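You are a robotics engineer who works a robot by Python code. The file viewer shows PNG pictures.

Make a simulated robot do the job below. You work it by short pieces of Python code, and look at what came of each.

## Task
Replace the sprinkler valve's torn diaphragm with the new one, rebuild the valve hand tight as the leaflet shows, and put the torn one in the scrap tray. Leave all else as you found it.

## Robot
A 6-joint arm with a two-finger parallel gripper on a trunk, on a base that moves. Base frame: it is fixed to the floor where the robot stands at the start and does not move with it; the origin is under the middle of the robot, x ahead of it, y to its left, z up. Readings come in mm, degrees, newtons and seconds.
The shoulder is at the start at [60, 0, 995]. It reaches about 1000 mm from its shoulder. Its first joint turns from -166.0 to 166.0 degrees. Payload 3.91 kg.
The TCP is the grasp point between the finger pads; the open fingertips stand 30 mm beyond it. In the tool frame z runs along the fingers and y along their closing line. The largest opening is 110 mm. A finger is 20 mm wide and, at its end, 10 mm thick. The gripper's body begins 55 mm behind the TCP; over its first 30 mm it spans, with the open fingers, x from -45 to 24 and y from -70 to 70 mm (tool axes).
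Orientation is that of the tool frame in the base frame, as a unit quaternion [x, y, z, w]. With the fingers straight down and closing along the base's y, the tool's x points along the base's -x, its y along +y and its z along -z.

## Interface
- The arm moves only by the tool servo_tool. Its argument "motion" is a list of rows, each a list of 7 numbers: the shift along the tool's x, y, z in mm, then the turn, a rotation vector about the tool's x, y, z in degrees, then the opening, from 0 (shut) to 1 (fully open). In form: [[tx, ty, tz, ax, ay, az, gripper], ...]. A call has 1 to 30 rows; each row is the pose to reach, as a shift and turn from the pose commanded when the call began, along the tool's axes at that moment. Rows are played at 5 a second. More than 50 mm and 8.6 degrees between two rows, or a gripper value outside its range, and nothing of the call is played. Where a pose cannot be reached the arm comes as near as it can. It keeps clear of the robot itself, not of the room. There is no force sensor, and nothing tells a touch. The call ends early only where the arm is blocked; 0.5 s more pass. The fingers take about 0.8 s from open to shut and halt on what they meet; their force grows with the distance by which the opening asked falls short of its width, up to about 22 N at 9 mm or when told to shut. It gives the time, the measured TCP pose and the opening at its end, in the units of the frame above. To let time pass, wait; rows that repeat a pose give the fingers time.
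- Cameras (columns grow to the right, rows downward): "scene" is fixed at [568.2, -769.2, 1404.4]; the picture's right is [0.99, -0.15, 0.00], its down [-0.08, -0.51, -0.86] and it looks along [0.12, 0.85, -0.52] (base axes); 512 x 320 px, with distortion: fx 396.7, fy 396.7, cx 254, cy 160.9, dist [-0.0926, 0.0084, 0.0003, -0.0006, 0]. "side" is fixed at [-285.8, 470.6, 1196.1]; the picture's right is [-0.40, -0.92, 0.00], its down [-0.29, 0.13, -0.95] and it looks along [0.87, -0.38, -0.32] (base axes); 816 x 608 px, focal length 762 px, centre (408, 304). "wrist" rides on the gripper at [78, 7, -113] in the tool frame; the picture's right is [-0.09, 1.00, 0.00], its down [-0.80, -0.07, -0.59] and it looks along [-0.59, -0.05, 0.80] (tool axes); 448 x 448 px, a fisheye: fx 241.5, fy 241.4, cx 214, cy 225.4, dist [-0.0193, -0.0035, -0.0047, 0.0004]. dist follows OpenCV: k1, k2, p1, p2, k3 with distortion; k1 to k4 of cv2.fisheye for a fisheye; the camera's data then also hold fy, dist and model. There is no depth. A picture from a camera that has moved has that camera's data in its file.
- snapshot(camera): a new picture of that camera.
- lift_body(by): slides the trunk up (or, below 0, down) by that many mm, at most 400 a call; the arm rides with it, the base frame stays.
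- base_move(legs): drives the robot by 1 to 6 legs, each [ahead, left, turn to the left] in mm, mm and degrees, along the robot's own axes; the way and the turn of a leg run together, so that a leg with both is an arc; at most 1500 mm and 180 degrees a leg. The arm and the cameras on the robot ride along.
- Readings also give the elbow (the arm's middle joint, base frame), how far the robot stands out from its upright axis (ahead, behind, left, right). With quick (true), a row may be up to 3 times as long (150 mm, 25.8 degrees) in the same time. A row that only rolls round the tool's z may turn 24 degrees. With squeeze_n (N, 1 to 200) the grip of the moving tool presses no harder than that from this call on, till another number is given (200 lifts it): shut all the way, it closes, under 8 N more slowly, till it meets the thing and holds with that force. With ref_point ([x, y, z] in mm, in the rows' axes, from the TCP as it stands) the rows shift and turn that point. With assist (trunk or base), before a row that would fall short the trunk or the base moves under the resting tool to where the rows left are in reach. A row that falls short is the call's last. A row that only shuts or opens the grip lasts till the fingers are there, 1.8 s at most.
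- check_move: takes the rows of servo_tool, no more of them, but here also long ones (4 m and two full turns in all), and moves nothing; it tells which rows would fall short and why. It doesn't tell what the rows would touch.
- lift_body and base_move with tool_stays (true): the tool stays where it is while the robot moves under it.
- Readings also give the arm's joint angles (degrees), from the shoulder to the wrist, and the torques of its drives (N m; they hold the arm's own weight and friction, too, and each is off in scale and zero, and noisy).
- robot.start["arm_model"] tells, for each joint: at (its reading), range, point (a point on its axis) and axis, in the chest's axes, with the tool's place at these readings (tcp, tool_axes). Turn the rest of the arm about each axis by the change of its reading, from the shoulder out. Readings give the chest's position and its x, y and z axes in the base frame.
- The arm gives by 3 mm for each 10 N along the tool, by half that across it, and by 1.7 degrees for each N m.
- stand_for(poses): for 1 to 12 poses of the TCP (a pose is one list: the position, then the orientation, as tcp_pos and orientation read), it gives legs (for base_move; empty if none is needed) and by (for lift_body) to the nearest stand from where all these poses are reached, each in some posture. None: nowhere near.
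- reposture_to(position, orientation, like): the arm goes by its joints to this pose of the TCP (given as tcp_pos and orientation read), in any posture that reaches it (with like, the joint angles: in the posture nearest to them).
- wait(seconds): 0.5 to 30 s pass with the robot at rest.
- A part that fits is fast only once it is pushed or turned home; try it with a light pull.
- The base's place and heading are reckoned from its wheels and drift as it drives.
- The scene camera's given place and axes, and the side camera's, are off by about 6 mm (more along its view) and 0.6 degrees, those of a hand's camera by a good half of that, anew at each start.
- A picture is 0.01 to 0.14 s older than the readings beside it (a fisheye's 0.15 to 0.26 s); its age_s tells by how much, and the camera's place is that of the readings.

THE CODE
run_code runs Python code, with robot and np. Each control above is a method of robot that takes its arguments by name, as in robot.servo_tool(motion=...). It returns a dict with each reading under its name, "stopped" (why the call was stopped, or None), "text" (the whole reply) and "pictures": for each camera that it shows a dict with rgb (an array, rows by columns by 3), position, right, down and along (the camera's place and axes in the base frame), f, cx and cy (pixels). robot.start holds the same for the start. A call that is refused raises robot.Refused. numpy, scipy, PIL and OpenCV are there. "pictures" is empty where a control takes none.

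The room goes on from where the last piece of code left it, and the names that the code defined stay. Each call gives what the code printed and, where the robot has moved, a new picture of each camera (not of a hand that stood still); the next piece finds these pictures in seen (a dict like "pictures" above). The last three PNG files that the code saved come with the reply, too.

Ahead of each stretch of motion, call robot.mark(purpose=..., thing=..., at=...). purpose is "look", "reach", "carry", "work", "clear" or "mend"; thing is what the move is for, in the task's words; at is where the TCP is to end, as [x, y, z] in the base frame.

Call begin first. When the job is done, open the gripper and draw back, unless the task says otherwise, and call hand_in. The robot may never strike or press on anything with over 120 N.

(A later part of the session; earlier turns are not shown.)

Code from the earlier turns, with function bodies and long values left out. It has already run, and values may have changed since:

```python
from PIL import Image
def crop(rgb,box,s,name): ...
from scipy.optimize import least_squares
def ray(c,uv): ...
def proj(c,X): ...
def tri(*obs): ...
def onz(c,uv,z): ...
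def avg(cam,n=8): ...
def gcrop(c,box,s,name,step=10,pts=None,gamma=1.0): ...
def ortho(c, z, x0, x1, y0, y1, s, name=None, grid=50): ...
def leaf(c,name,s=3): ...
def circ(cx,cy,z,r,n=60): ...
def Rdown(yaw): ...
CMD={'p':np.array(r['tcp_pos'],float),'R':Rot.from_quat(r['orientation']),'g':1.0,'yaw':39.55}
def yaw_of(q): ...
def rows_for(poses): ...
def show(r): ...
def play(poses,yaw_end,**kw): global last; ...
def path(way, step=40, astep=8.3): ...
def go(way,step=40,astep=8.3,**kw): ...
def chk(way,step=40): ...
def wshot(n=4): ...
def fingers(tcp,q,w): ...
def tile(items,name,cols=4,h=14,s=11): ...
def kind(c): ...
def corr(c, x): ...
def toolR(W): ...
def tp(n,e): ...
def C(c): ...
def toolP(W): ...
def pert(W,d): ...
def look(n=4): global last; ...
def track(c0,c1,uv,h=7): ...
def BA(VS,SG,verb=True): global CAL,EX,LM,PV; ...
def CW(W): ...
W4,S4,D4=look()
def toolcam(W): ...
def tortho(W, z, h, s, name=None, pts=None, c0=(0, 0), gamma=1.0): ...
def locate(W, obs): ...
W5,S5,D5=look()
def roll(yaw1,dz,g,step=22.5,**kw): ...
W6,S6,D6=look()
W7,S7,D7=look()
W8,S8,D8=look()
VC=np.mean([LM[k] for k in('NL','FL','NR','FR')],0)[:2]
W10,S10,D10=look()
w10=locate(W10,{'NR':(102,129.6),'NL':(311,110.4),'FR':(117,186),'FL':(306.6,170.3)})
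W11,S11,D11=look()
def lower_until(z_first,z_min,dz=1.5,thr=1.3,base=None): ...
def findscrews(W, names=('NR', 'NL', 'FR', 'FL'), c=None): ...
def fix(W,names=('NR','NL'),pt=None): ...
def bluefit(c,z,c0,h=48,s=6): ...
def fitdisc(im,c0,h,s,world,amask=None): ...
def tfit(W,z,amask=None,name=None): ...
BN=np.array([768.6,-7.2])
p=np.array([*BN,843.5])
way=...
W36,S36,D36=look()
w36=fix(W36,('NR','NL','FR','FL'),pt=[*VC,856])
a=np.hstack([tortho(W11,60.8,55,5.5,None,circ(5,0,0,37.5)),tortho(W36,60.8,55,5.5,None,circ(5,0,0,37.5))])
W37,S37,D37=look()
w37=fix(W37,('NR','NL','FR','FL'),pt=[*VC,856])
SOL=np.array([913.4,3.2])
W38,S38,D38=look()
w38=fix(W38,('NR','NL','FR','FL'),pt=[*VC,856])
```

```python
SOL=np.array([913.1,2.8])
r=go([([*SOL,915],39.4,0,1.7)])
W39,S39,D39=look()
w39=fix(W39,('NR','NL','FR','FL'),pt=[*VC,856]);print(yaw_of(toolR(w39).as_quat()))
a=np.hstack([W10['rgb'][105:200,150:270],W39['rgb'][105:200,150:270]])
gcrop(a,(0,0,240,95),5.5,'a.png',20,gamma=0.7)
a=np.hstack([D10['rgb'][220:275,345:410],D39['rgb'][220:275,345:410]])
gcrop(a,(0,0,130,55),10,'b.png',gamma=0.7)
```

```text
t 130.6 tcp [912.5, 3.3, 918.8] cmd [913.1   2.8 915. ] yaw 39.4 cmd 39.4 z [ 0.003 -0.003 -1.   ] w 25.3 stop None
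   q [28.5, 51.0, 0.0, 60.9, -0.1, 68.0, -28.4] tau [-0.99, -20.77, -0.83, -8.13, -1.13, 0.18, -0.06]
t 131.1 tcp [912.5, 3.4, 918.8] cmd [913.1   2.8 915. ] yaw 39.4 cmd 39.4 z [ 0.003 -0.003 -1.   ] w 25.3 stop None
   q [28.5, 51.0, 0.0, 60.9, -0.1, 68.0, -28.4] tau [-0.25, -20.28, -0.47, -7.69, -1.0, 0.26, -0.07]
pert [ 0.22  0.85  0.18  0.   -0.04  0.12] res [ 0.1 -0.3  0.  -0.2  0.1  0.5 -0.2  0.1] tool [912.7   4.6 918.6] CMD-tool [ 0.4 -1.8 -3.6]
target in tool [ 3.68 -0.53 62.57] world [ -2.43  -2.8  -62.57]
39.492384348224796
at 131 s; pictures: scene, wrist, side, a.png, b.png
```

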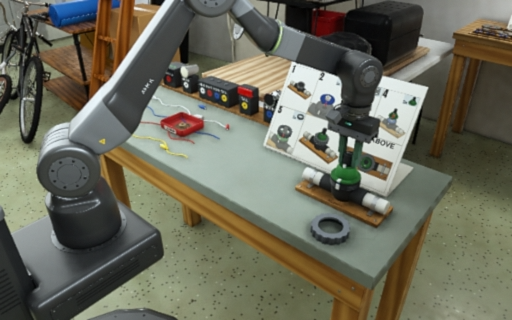

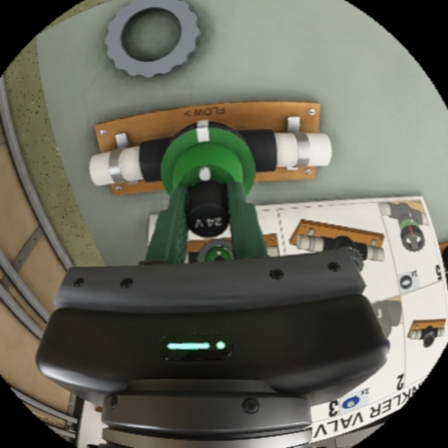

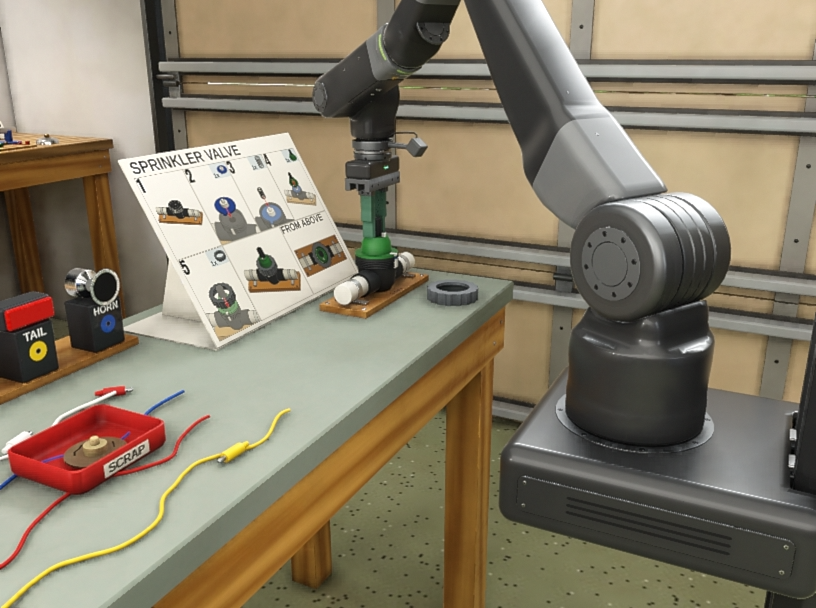

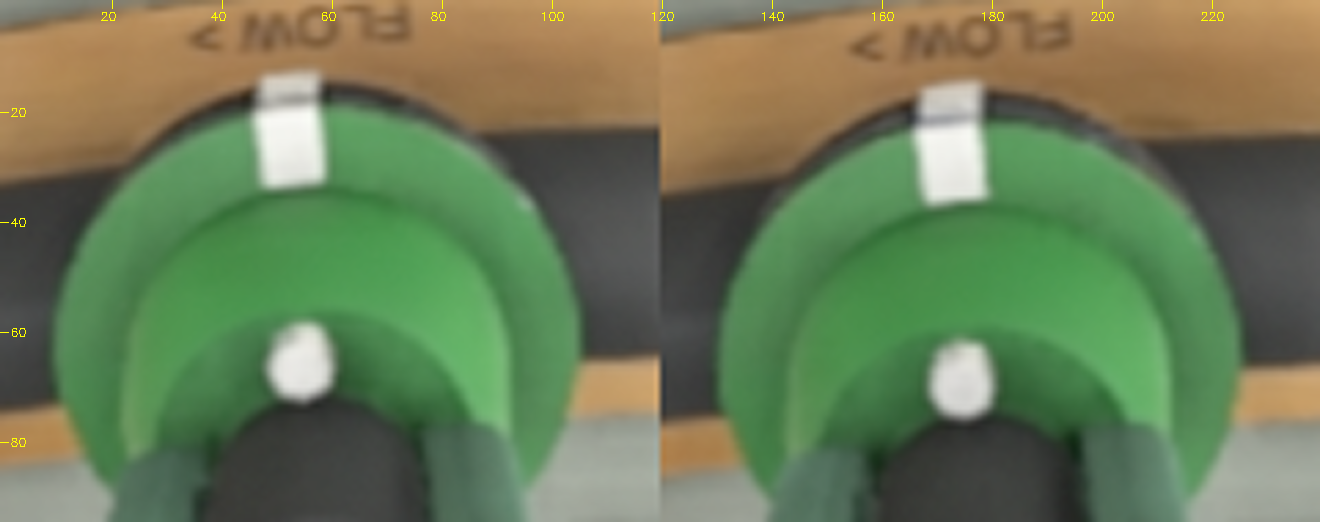

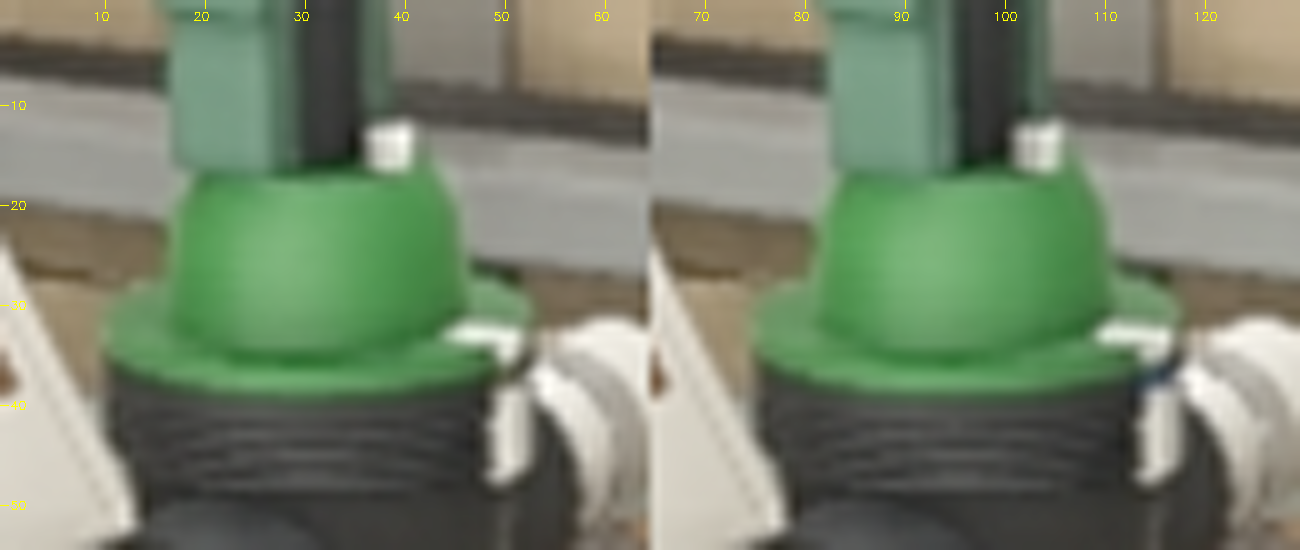

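```python
robot.mark(purpose="clear",thing="valve's bonnet",at=[*SOL,958])
p=np.array([912.9,2.6,916.3])
play([(p,Rdown(39.4),0.0),(p,Rdown(39.4),0.38),(p+[0,0,18],Rdown(39.4),0.4),(p+[0,0,42],Rdown(39.4),0.45)],39.4)
RG=np.array([838.,-113.])
robot.mark(purpose="reach",thing="valve's ring",at=[*RG,811.5])
way=[([903,-14,962],47.5,0.5),([888,-38,960],55.5,0.6),([872,-64,952],63.5,0.7),([858,-85,938],71.5,0.8),([847,-101,920],79.5,0.9),([841,-109,900],87.5,0.96),([*RG,880],95.5,0.96),([*RG,864],103,0.96),([*RG,850],108.5,0.96)]
r=go(way)
W40,S40,D40=look()
zt=toolP(W40)[2];print(toolP(W40))
tortho(W40,zt-802,60,8,'a.png',np.vstack([circ(0,0,0,44,120),circ(0,0,0,29,120)]));
a=np.hstack([D8['rgb'][210:275,345:410],D40['rgb'][210:275,345:410]])
gcrop(a,(0,0,130,65),10,'b.png',gamma=0.7)
```

```text
t 132.4 tcp [913.9, 2.6, 958.5] cmd [912.9   2.6 958.3] yaw 39.4 cmd 39.4 z [ 0.001 -0.002 -1.   ] w 49.4 stop None
   q [28.6, 48.6, 0.0, 58.1, -0.1, 73.3, -28.5] tau [-0.3, -20.2, -0.65, -8.69, -1.35, 0.17, -0.07]
t 134.6 tcp [837.2, -112.6, 850.4] cmd [ 838. -113.  850.] yaw 108.7 cmd 108.5 z [-0.003  0.002 -1.   ] w 105.4 stop None
   q [39.1, 48.6, 0.0, 78.9, 0.1, 52.6, -108.5] tau [-0.49, -19.43, -0.65, -6.24, -1.18, -0.04, -0.03]
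t 135.1 tcp [837.2, -112.5, 850.9] cmd [ 838. -113.  850.] yaw 108.6 cmd 108.5 z [-0.003 -0.    -1.   ] w 105.4 stop None
   q [39.1, 48.6, 0.0, 78.9, 0.1, 52.6, -108.3] tau [-0.31, -19.47, -0.91, -6.15, -1.09, 0.04, -0.03]
[ 838.27889205 -111.14938902  852.87468031]
at 135 s; pictures: scene, wrist, side, a.png, b.png
```

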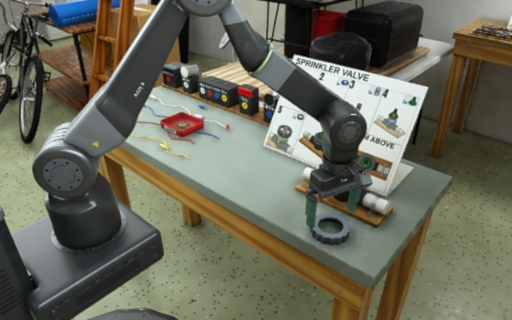

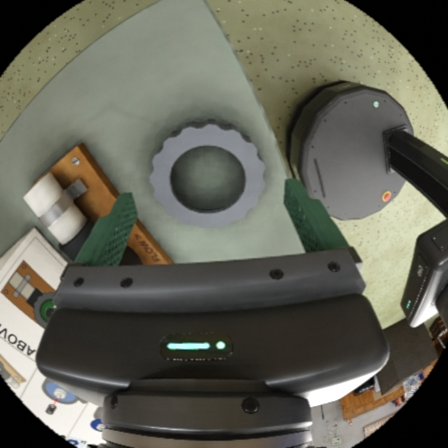

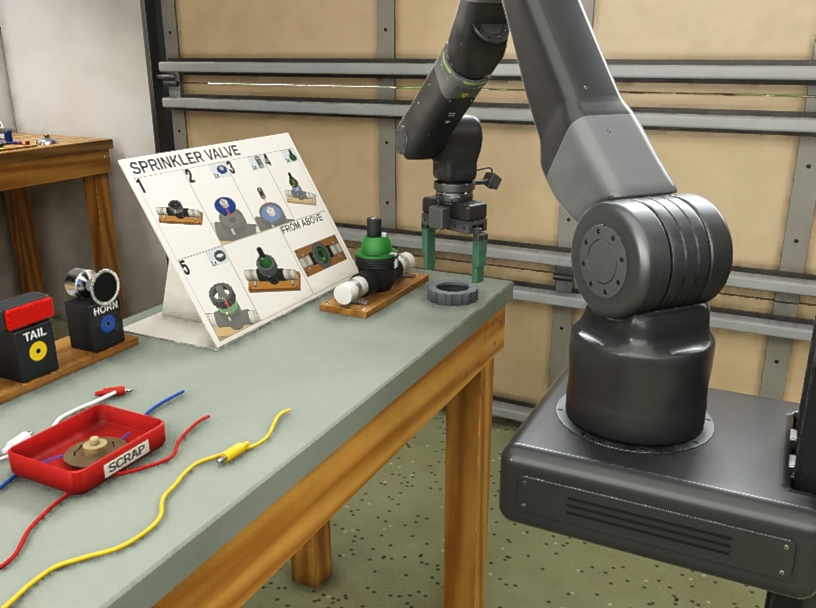

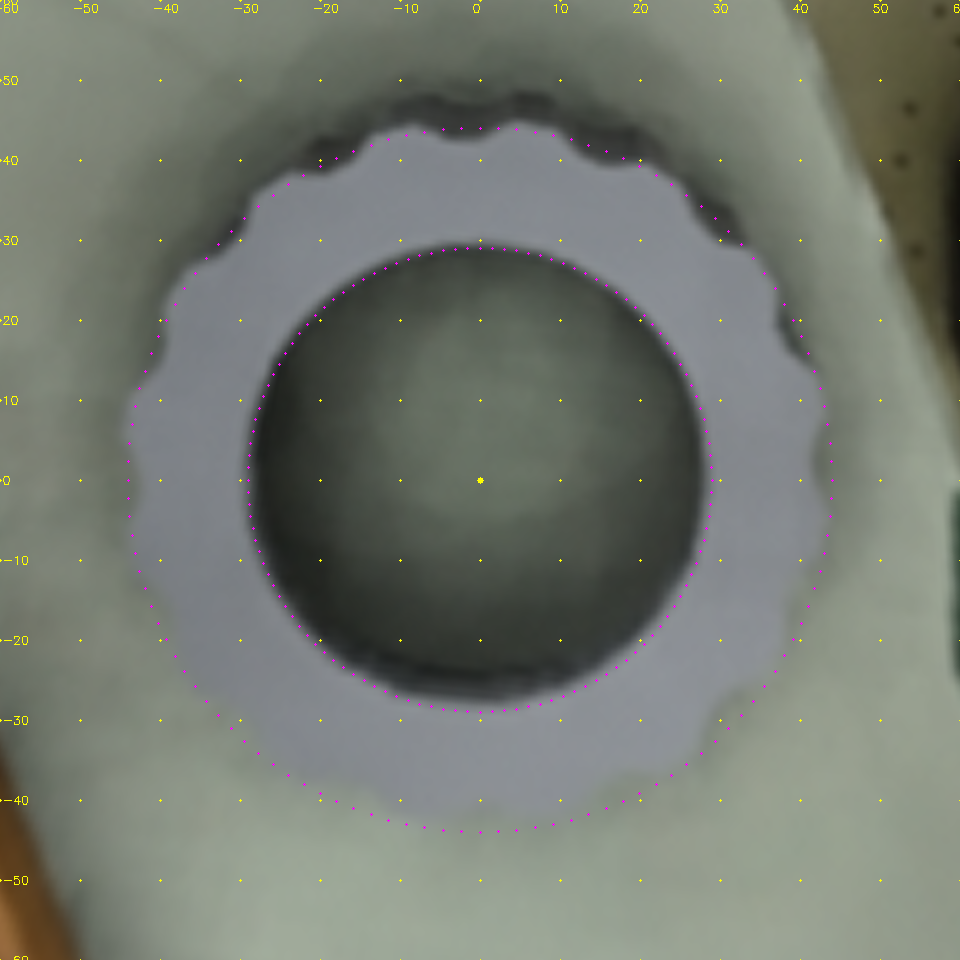

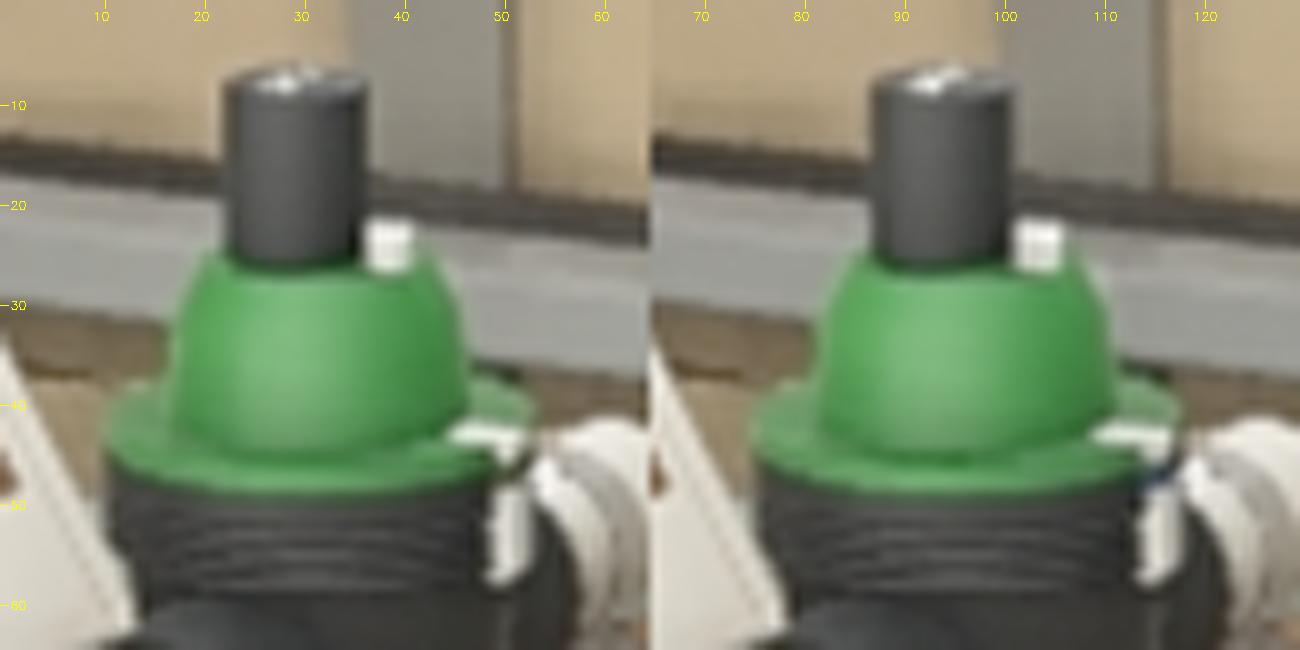

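```python
RG=np.array([838.4,-113.4])
r=go([([*RG,826],110,0.94,12),([*RG,812.3],110,0.92,7)])
W41,S41,D41=look()
zt=toolP(W41)[2];print(toolP(W41))
def ringfit(W,z):
    # inner edge of the ring's top (front half), in tool axes
    from scipy.ndimage import map_coordinates
    c=toolcam(W); out=[]
    for a in np.radians(np.arange(-100,101,4)):
        rr=np.arange(24,34,0.1); P=np.stack([rr*np.cos(a),rr*np.sin(a),np.full(len(rr),z)],1); uv=proj(c,P)
        b=map_coordinates(W['rgb'][...,2].astype(float),[uv[:,1],uv[:,0]],order=3); g=np.gradient(b); i=np.argmax(g); out.append(P[i,:2])
    P=np.array(out); return least_squares(lambda x:np.linalg.norm(P-x[:2],axis=1)-x[2],[0,0,29],loss='cauchy',f_scale=0.3).x.round(2)
print([ringfit(W,11) for W in (W5,W6,W7,W8)],ringfit(W41,zt-802),ringfit(W41,11))
tortho(W41,zt-802,60,8,'a.png',np.vstack([circ(0,0,0,44,120),circ(0,0,0,29,120)]));
```

```text
t 136.5 tcp [839.2, -112.5, 812.3] cmd [ 838.4 -113.4  812.3] yaw 110.2 cmd 110.0 z [-0.002  0.001 -1.   ] w 101.4 stop None
   q [39.2, 52.4, 0.0, 79.3, 0.1, 48.2, -109.9] tau [-0.2, -20.1, -1.06, -5.28, -1.1, 0.02, -0.05]
t 137.0 tcp [839.1, -112.6, 812.5] cmd [ 838.4 -113.4  812.3] yaw 110.2 cmd 110.0 z [-0.002  0.001 -1.   ] w 101.4 stop None
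   q [39.2, 52.4, 0.0, 79.3, 0.1, 48.2, -109.9] tau [0.01, -20.17, -0.52, -5.99, -1.05, 0.01, -0.07]
[ 839.73737572 -112.19499579  814.27864876]
[array([ 0.49,  0.12, 28.69]), array([ 0.35,  0.06, 28.77]), array([ 0.52,  0.12, 28.51]), array([ 0.58,  0.19, 28.52])] [ 0.24  0.51 28.6 ] [ 1.13  0.61 28.27]
at 137 s; pictures: scene, wrist, side, a.png
```

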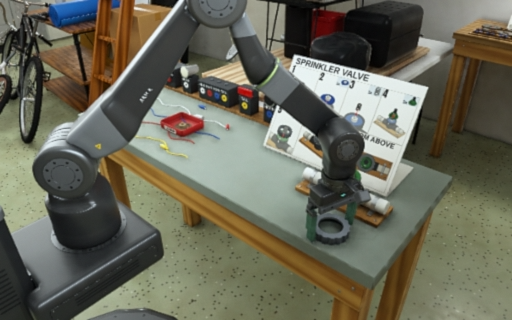

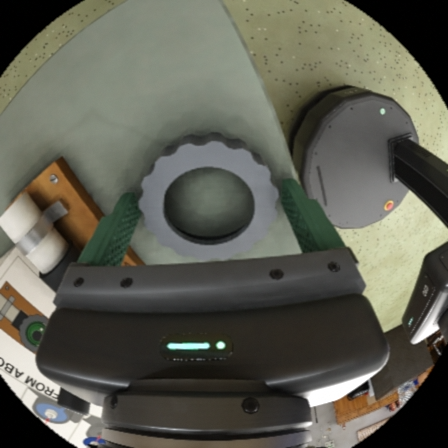

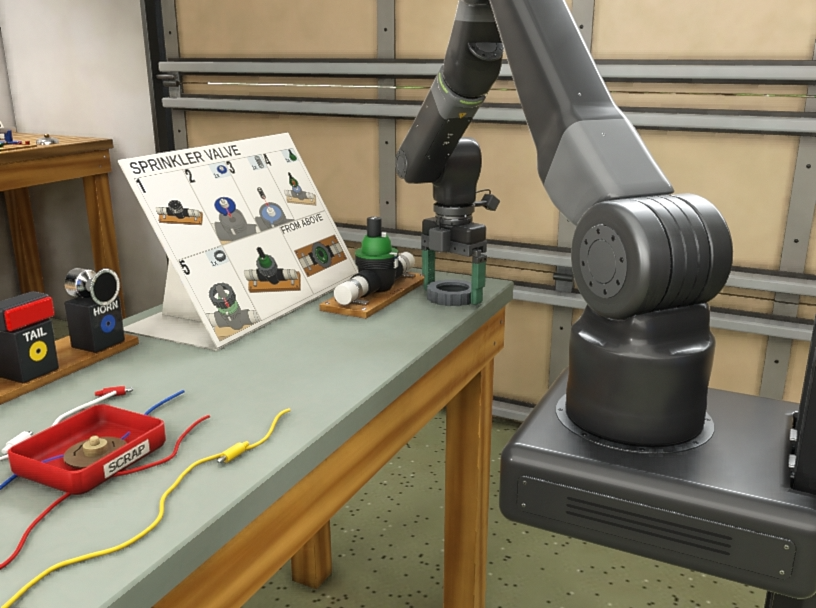

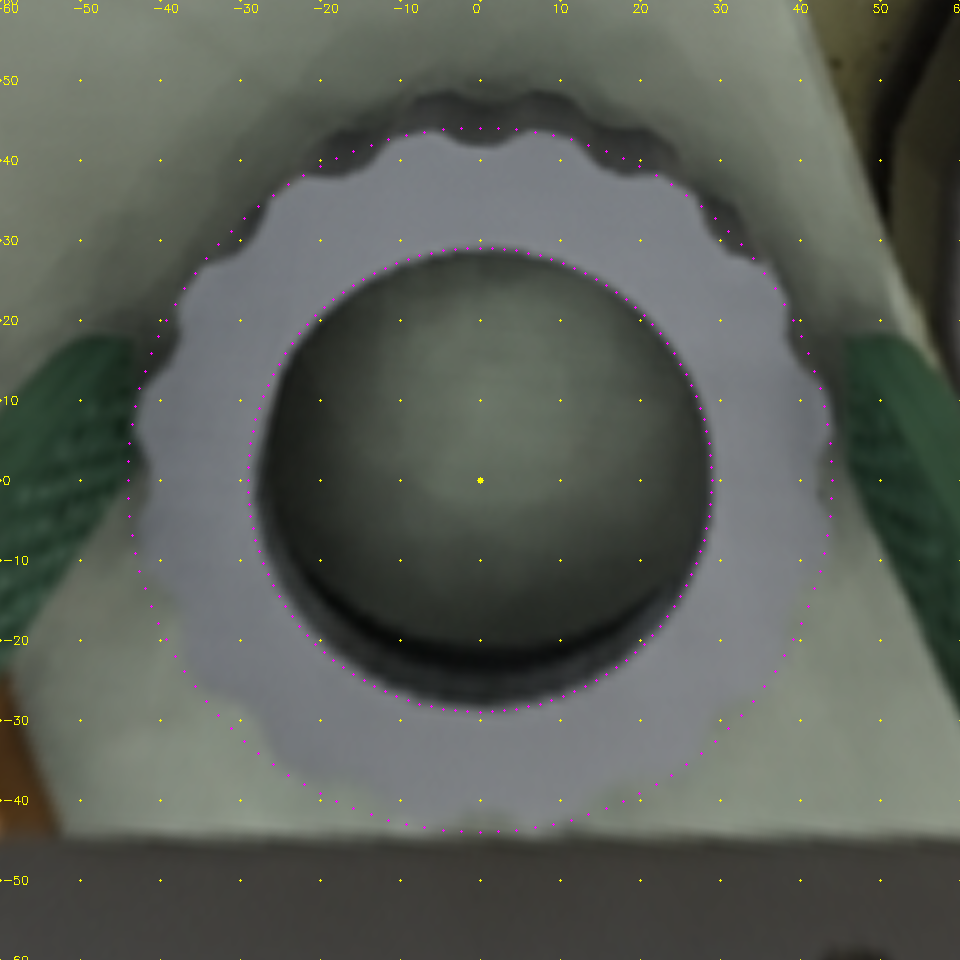

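```python
r=play([(CMD['p'],Rdown(110),0.0)],110)
VX,VY=909.8,-0.3
robot.mark(purpose="carry",thing="valve's ring",at=[VX,VY,883])
way=[([*RG,828],110,0,16),([839,-113,868],118,0,45),([843,-106,910],126,0,46),([856,-85,948],134,0,47),([877,-51,968],142,0,46),([899,-17,970],150,0,45),([908,-3,966],158,0),([VX,VY,952],166,0),([VX,VY,935],173,0),([VX,VY,918],179,0),([VX,VY,900],179,0,9)]
chk(way);r=go(way)
W42,S42,D42=look()
print(ringfit(W42,12))
o=findscrews(W42,('FR','NR'));w42=fix(W42,('FR','NR'),pt=[*VC,860])
print('ref');w7=fix(W7,('FR','NR'),pt=[*VC,856]);w6=fix(W6,('FR','NR'),pt=[*VC,856])
tortho(W42,12,60,8,'a.png',np.vstack([circ(0,0,0,44,120),circ(0,0,0,29,120)]));
gcrop(D42,(335,195,420,285),10,'b.png',gamma=0.7)
```

```text
t 138.1 tcp [836.6, -114.3, 813.2] cmd [ 838.4 -113.4  812.3] yaw 110.1 cmd 110.0 z [ 0.003  0.    -1.   ] w 87.9 stop None
   q [39.2, 52.2, 0.0, 79.6, 0.0, 47.9, -109.9] tau [0.31, -19.37, -0.91, -5.84, -1.0, 0.03, -0.01]
12 every row is in reach
t 140.9 tcp [909.8, -0.6, 899.1] cmd [909.8  -0.3 900. ] yaw 178.9 cmd 179.0 z [-0.004 -0.002 -1.   ] w 87.9 stop None
   q [28.8, 52.0, 0.0, 62.4, -0.2, 65.7, -168.0] tau [0.16, -21.79, -0.65, -7.49, -1.35, -0.08, -0.04]
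t 141.4 tcp [909.9, -0.7, 899.5] cmd [909.8  -0.3 900. ] yaw 178.7 cmd 179.0 z [-0.004 -0.002 -1.   ] w 87.9 stop None
   q [28.8, 51.9, 0.0, 62.4, -0.2, 65.7, -168.0] tau [-0.15, -21.57, -0.41, -7.74, -1.32, 0.0, -0.06]
[-0.41  0.09 28.4 ]
pert [ 1.04  1.17  0.01  0.01 -0.01  0.  ] res [-0.  -0.1 -0.   0. ] tool [911.    1.7 900.3] CMD-tool [-1.2 -2.  -0.3]
target in tool [-0.62 -0.23 40.25] world [ -0.7    0.11 -40.25]
ref
pert [-0.47  0.89  0.11 -0.    0.   -0.02] res [-0.  -0.1  0.   0.1] tool [911.1   1.9 889.3] CMD-tool [-1.3 -2.2 10.7]
target in tool [-0.71  0.03 33.32] world [ -0.82  -0.1  -33.32]
pert [-0.04  0.38  0.14 -0.01 -0.    0.  ] res [-0.  -0.   0.   0.1] tool [911.    2.2 879.3] CMD-tool [-1.2 -2.5 20.7]
target in tool [-0.6   0.37 23.32] world [ -0.69  -0.39 -23.32]
at 141 s; pictures: scene, wrist, side, a.png, b.png
```

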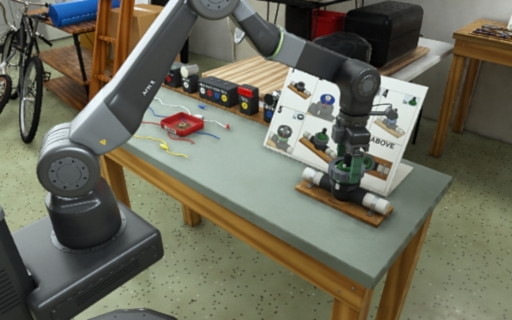

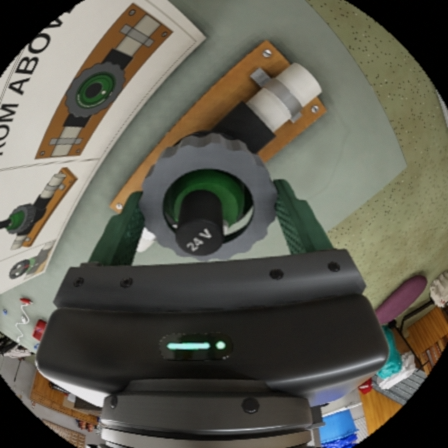

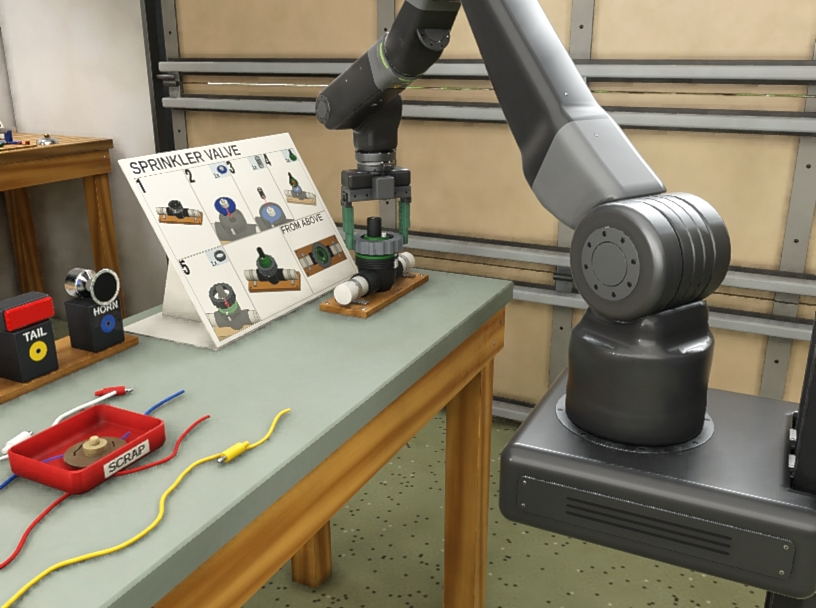

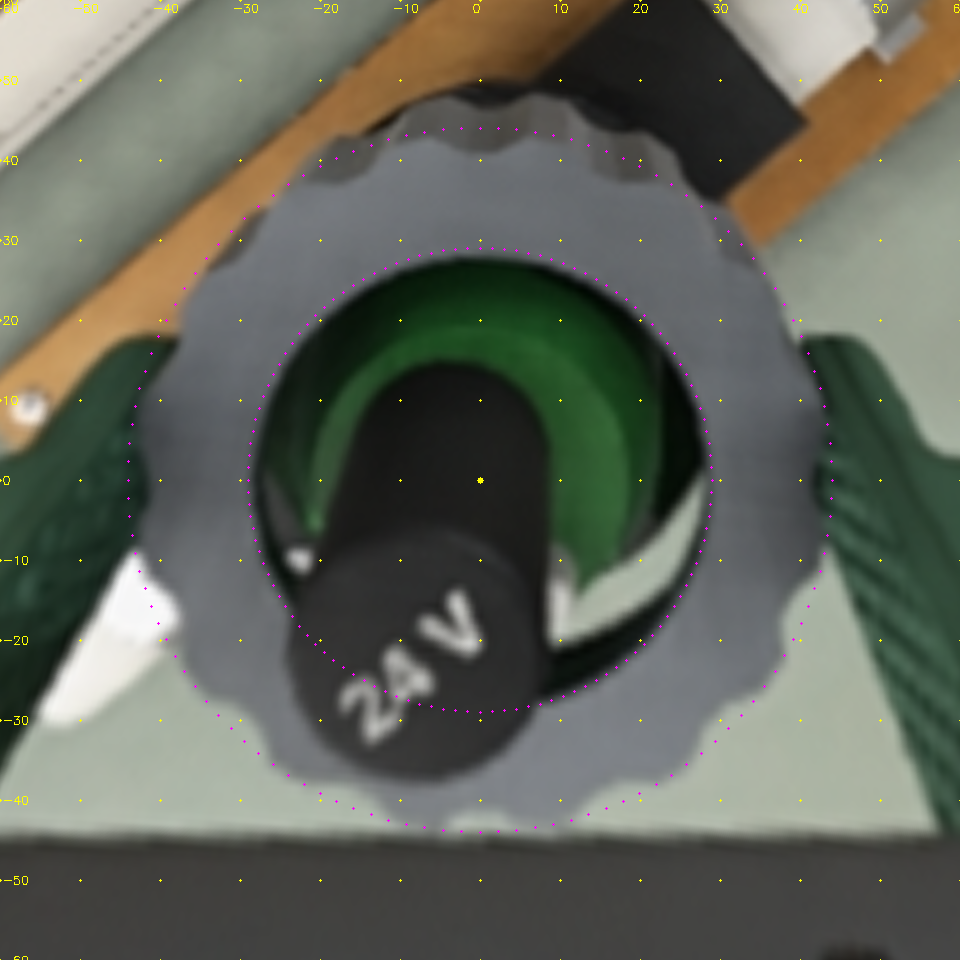

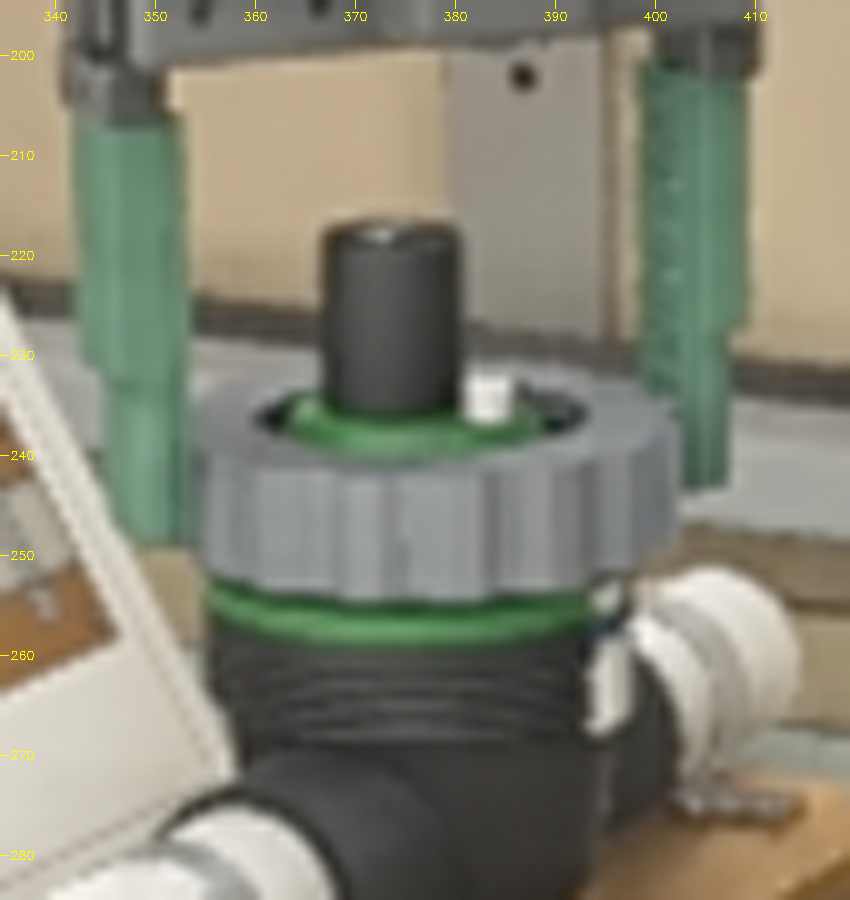

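```python
VX,VY=910.6,0.0
r=go([([VX,VY,891],179,0,4.5),([VX,VY,885],179,0,3)])
if r['joint torques'][1]<-20.3: r=go([([VX,VY,882],179,0,1.5)])
W43,S43,D43=look()
print(ringfit(W43,12));w43=fix(W43,('FR','NR'),pt=[*VC,860])
gcrop(D43,(335,195,420,285),10,'b.png',gamma=0.7)
```

```text
t 142.8 tcp [910.3, 1.0, 884.7] cmd [910.6   0.  885. ] yaw 178.7 cmd 179.0 z [-0.004 -0.002 -1.   ] w 87.9 stop None
   q [28.8, 53.0, 0.0, 62.7, -0.1, 64.3, -168.0] tau [0.07, -22.29, -0.95, -7.33, -1.51, 0.04, 0.03]
t 143.3 tcp [910.3, 1.1, 884.7] cmd [910.6   0.  882. ] yaw 178.7 cmd 179.0 z [-0.004 -0.002 -1.   ] w 87.5 stop None
   q [28.8, 53.1, 0.0, 62.7, -0.1, 64.2, -168.0] tau [2.22, -18.58, -1.1, -5.07, -1.28, 0.57, -0.16]
t 143.8 tcp [910.3, 1.1, 884.7] cmd [910.6   0.  882. ] yaw 178.7 cmd 179.0 z [-0.004 -0.002 -1.   ] w 87.5 stop None
   q [28.8, 53.1, 0.0, 62.7, -0.1, 64.2, -168.0] tau [1.44, -19.13, -0.76, -5.45, -1.21, 0.76, -0.11]
[ 0.19  0.14 28.37]
pert [ 0.15  0.16  0.18 -0.01 -0.   -0.05] res [ 0.  -0.1 -0.   0.1] tool [911.7   1.9 885.8] CMD-tool [-1.1 -1.9 -3.8]
target in tool [-1.43  0.03 25.78] world [ -1.41  -0.09 -25.78]
at 144 s; pictures: scene, wrist, side, b.png
```

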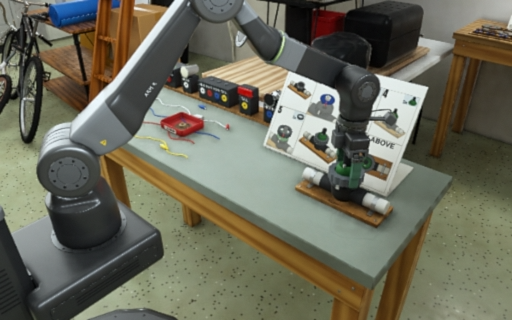

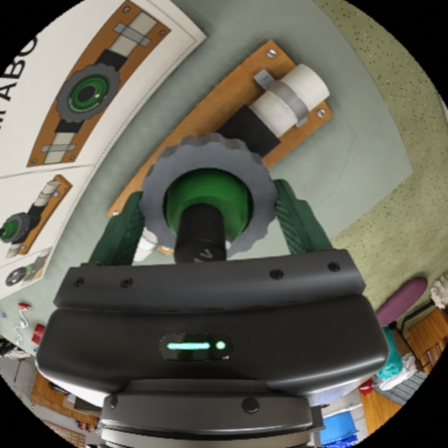

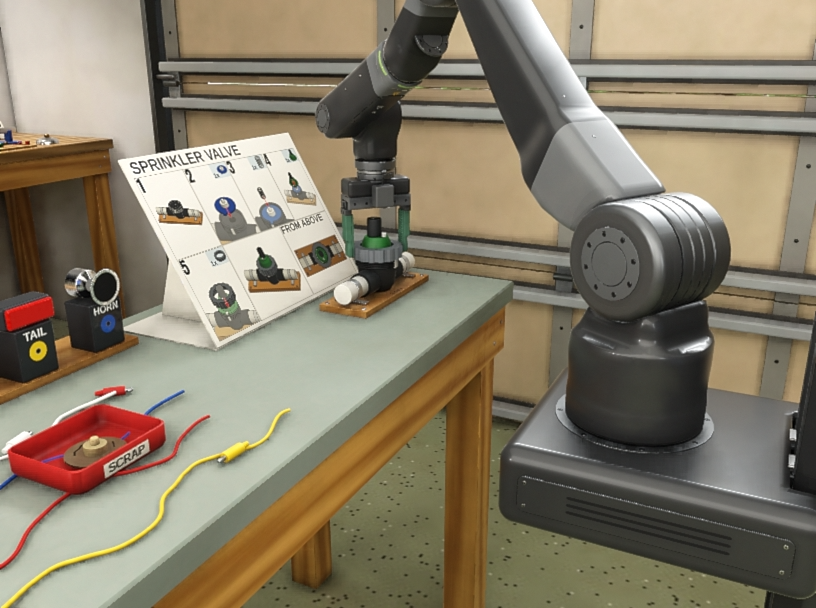

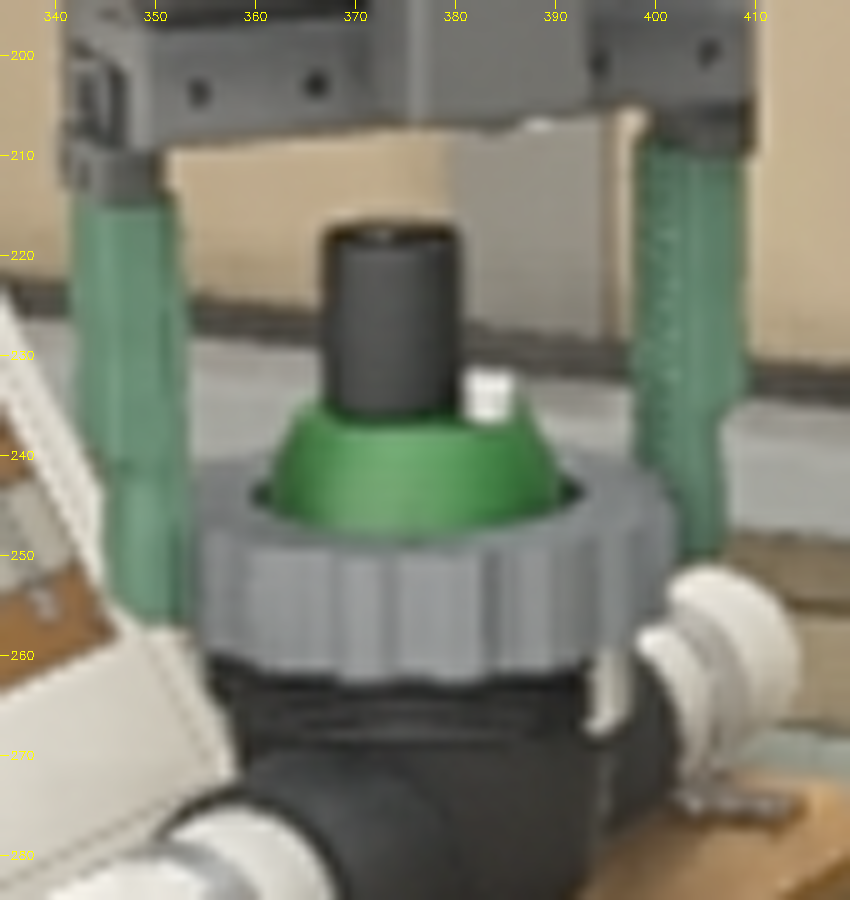

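```python
robot.mark(purpose="work",thing="valve's ring",at=[909.6,-0.5,877])
VX,VY=909.7,-0.5
def rollto(yaw1,p1,g,step=22.5,**kw):
    y0=CMD['yaw'];p0=CMD['p'].copy();n=int(np.ceil(abs(yaw1-y0)/step-1e-6));p1=np.array(p1,float)
    poses=[(p0+(p1-p0)*i/n,Rdown(y0+(yaw1-y0)*i/n),g) for i in range(1,n+1)]
    return play(poses,yaw1,**kw)
r=rollto(89,[VX,VY,881.5],0.0,15)
if abs(r['joint torques'][6])<0.4:
    r=rollto(-158.5,[VX,VY,879.6],0.0)
W44,S44,D44=look()
print(ringfit(W44,12))
gcrop(D44,(335,195,420,285),10,'b.png',gamma=0.7)
tortho(W44,12,60,8,'a.png',np.vstack([circ(0,0,0,44,120),circ(0,0,0,29,120)]));
```

```text
t 145.6 tcp [909.7, 0.2, 884.9] cmd [909.7  -0.5 881.5] yaw 88.9 cmd 89.0 z [-0.001  0.001 -1.   ] w 87.5 stop None
   q [28.8, 53.0, 0.0, 62.9, 0.0, 64.1, -78.3] tau [-0.56, -19.59, -0.98, -5.57, -0.58, 0.77, 0.01]
t 148.2 tcp [909.2, 0.8, 882.6] cmd [909.7  -0.5 879.6] yaw -158.8 cmd -158.5 z [ 0.    -0.002 -1.   ] w 87.5 stop None
   q [28.8, 53.3, 0.0, 62.9, -0.2, 63.7, 169.5] tau [1.99, -18.35, -0.84, -6.08, -1.62, 0.08, 0.0]
t 148.7 tcp [909.2, 0.8, 882.6] cmd [909.7  -0.5 879.6] yaw -158.8 cmd -158.5 z [ 0.    -0.002 -1.   ] w 87.5 stop None
   q [28.8, 53.3, 0.0, 62.9, -0.2, 63.7, 169.5] tau [1.7, -18.56, -1.06, -6.12, -1.49, 0.04, 0.0]
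[ 0.2   0.11 28.41]
at 149 s; pictures: scene, wrist, side, b.png, a.png
```

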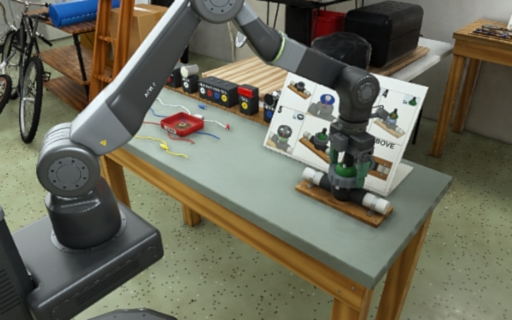

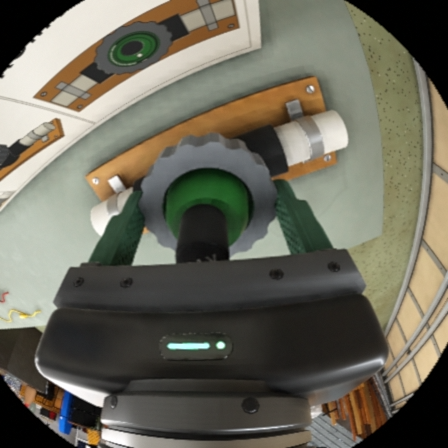

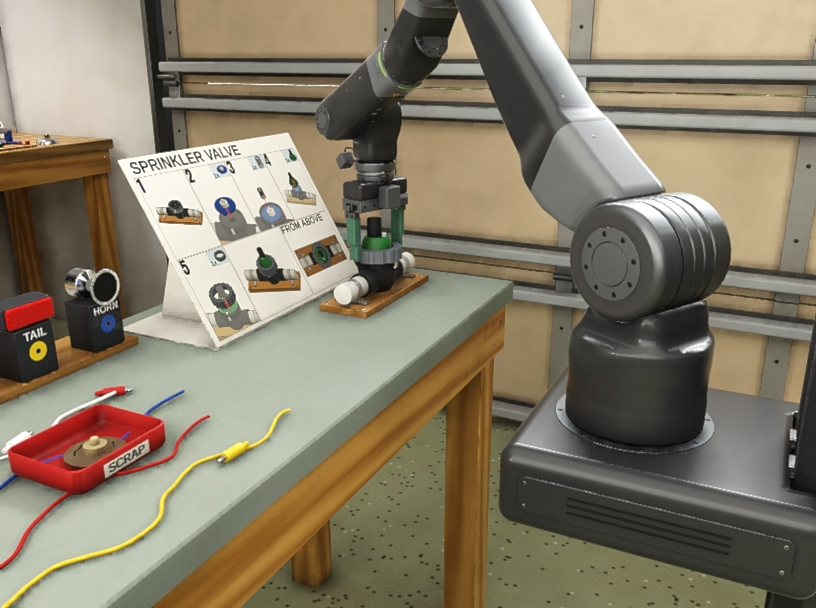

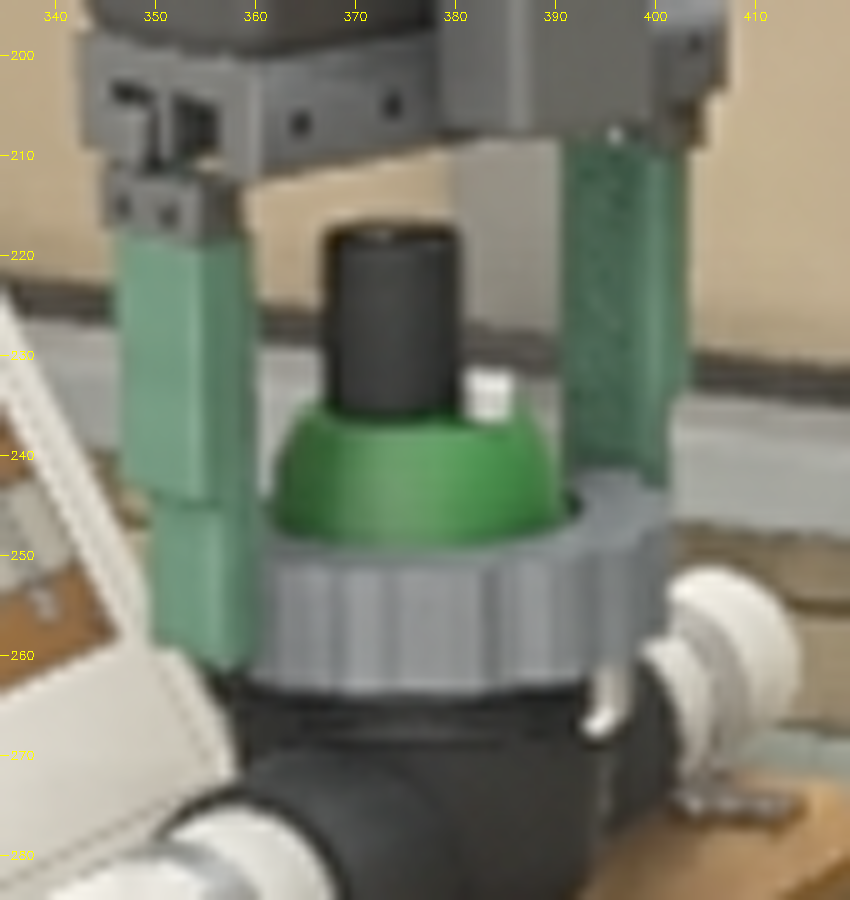

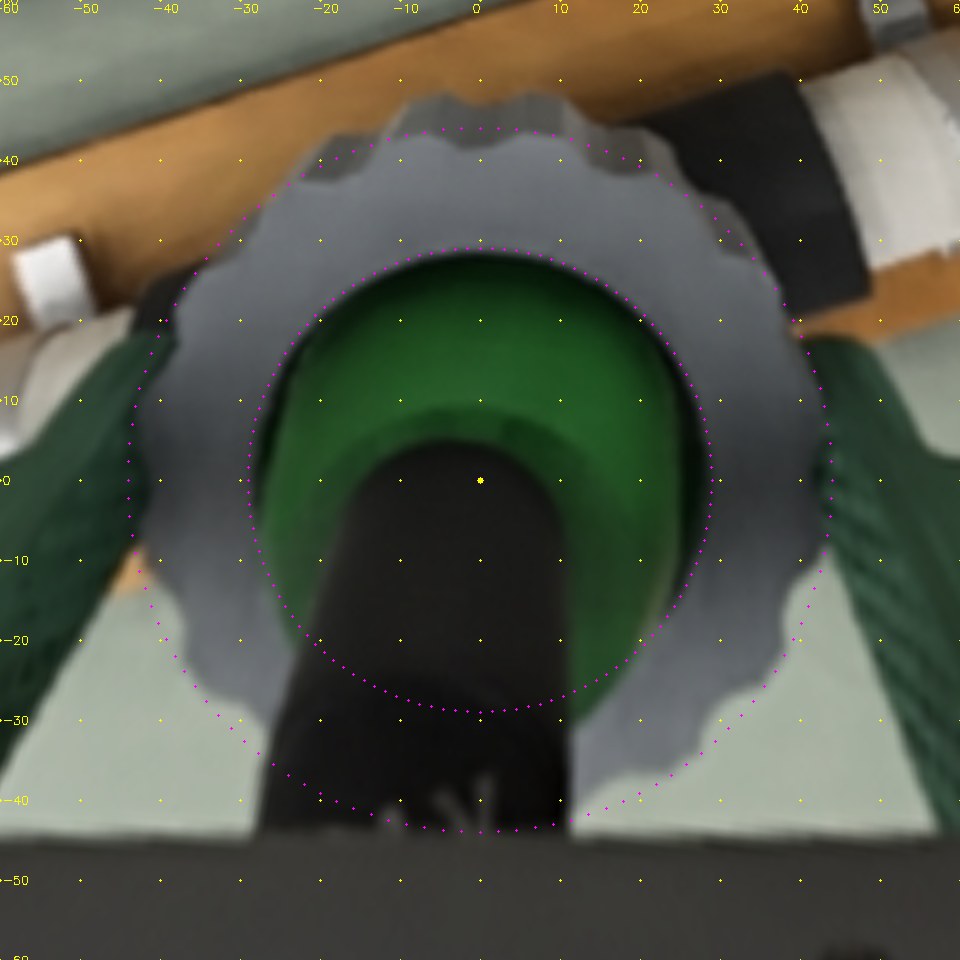

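```python
VX,VY=909.6,-0.3
def rewind(z,y0=-158.5,y1=179):
    p=np.array([VX,VY,z]); n=int(round((y1-y0)/22.5))
    poses=[(CMD['p'].copy(),Rdown(y0),0.94)]+[(p,Rdown(y0+(y1-y0)*i/n),0.94) for i in range(1,n+1)]+[(p,Rdown(y1),0.0)]
    return play(poses,y1)
r=rewind(879.5)
r=rollto(-158.5,[VX,VY,876.5],0.0)
W45,S45,D45=look()
print(ringfit(W45,11))
a=np.hstack([D4['rgb'][225:280,345:410],D45['rgb'][225:280,345:410]])
gcrop(a,(0,0,130,55),10,'b.png',gamma=0.7)
tortho(W45,11,60,8,'a.png',np.vstack([circ(0,0,0,44,120),circ(0,0,0,29,120)]));
```

```text
t 153.9 tcp [909.9, 0.7, 881.0] cmd [909.6  -0.3 879.5] yaw 179.1 cmd 179.0 z [-0.002  0.002 -1.   ] w 88.4 stop None
   q [28.8, 53.3, 0.0, 63.0, -0.1, 63.6, -168.3] tau [-0.31, -21.59, -1.0, -8.12, -1.36, -0.32, -0.09]
t 157.4 tcp [910.7, 1.3, 878.3] cmd [909.6  -0.3 876.5] yaw -158.8 cmd -158.5 z [ 0.002  0.002 -1.   ] w 88.4 stop None
   q [28.8, 53.5, 0.0, 63.3, -0.1, 63.1, 169.7] tau [-1.43, -20.98, -0.75, -6.24, -1.49, 0.36, 0.13]
t 157.9 tcp [910.7, 1.3, 878.3] cmd [909.6  -0.3 876.5] yaw -158.8 cmd -158.5 z [ 0.002  0.    -1.   ] w 88.3 stop None
   q [28.8, 53.4, 0.0, 63.3, -0.1, 63.1, 169.7] tau [-0.63, -21.03, -0.84, -6.39, -0.19, 1.19, -0.13]
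[ 0.36  0.08 28.71]
at 158 s; pictures: scene, wrist, side, b.png, a.png
```

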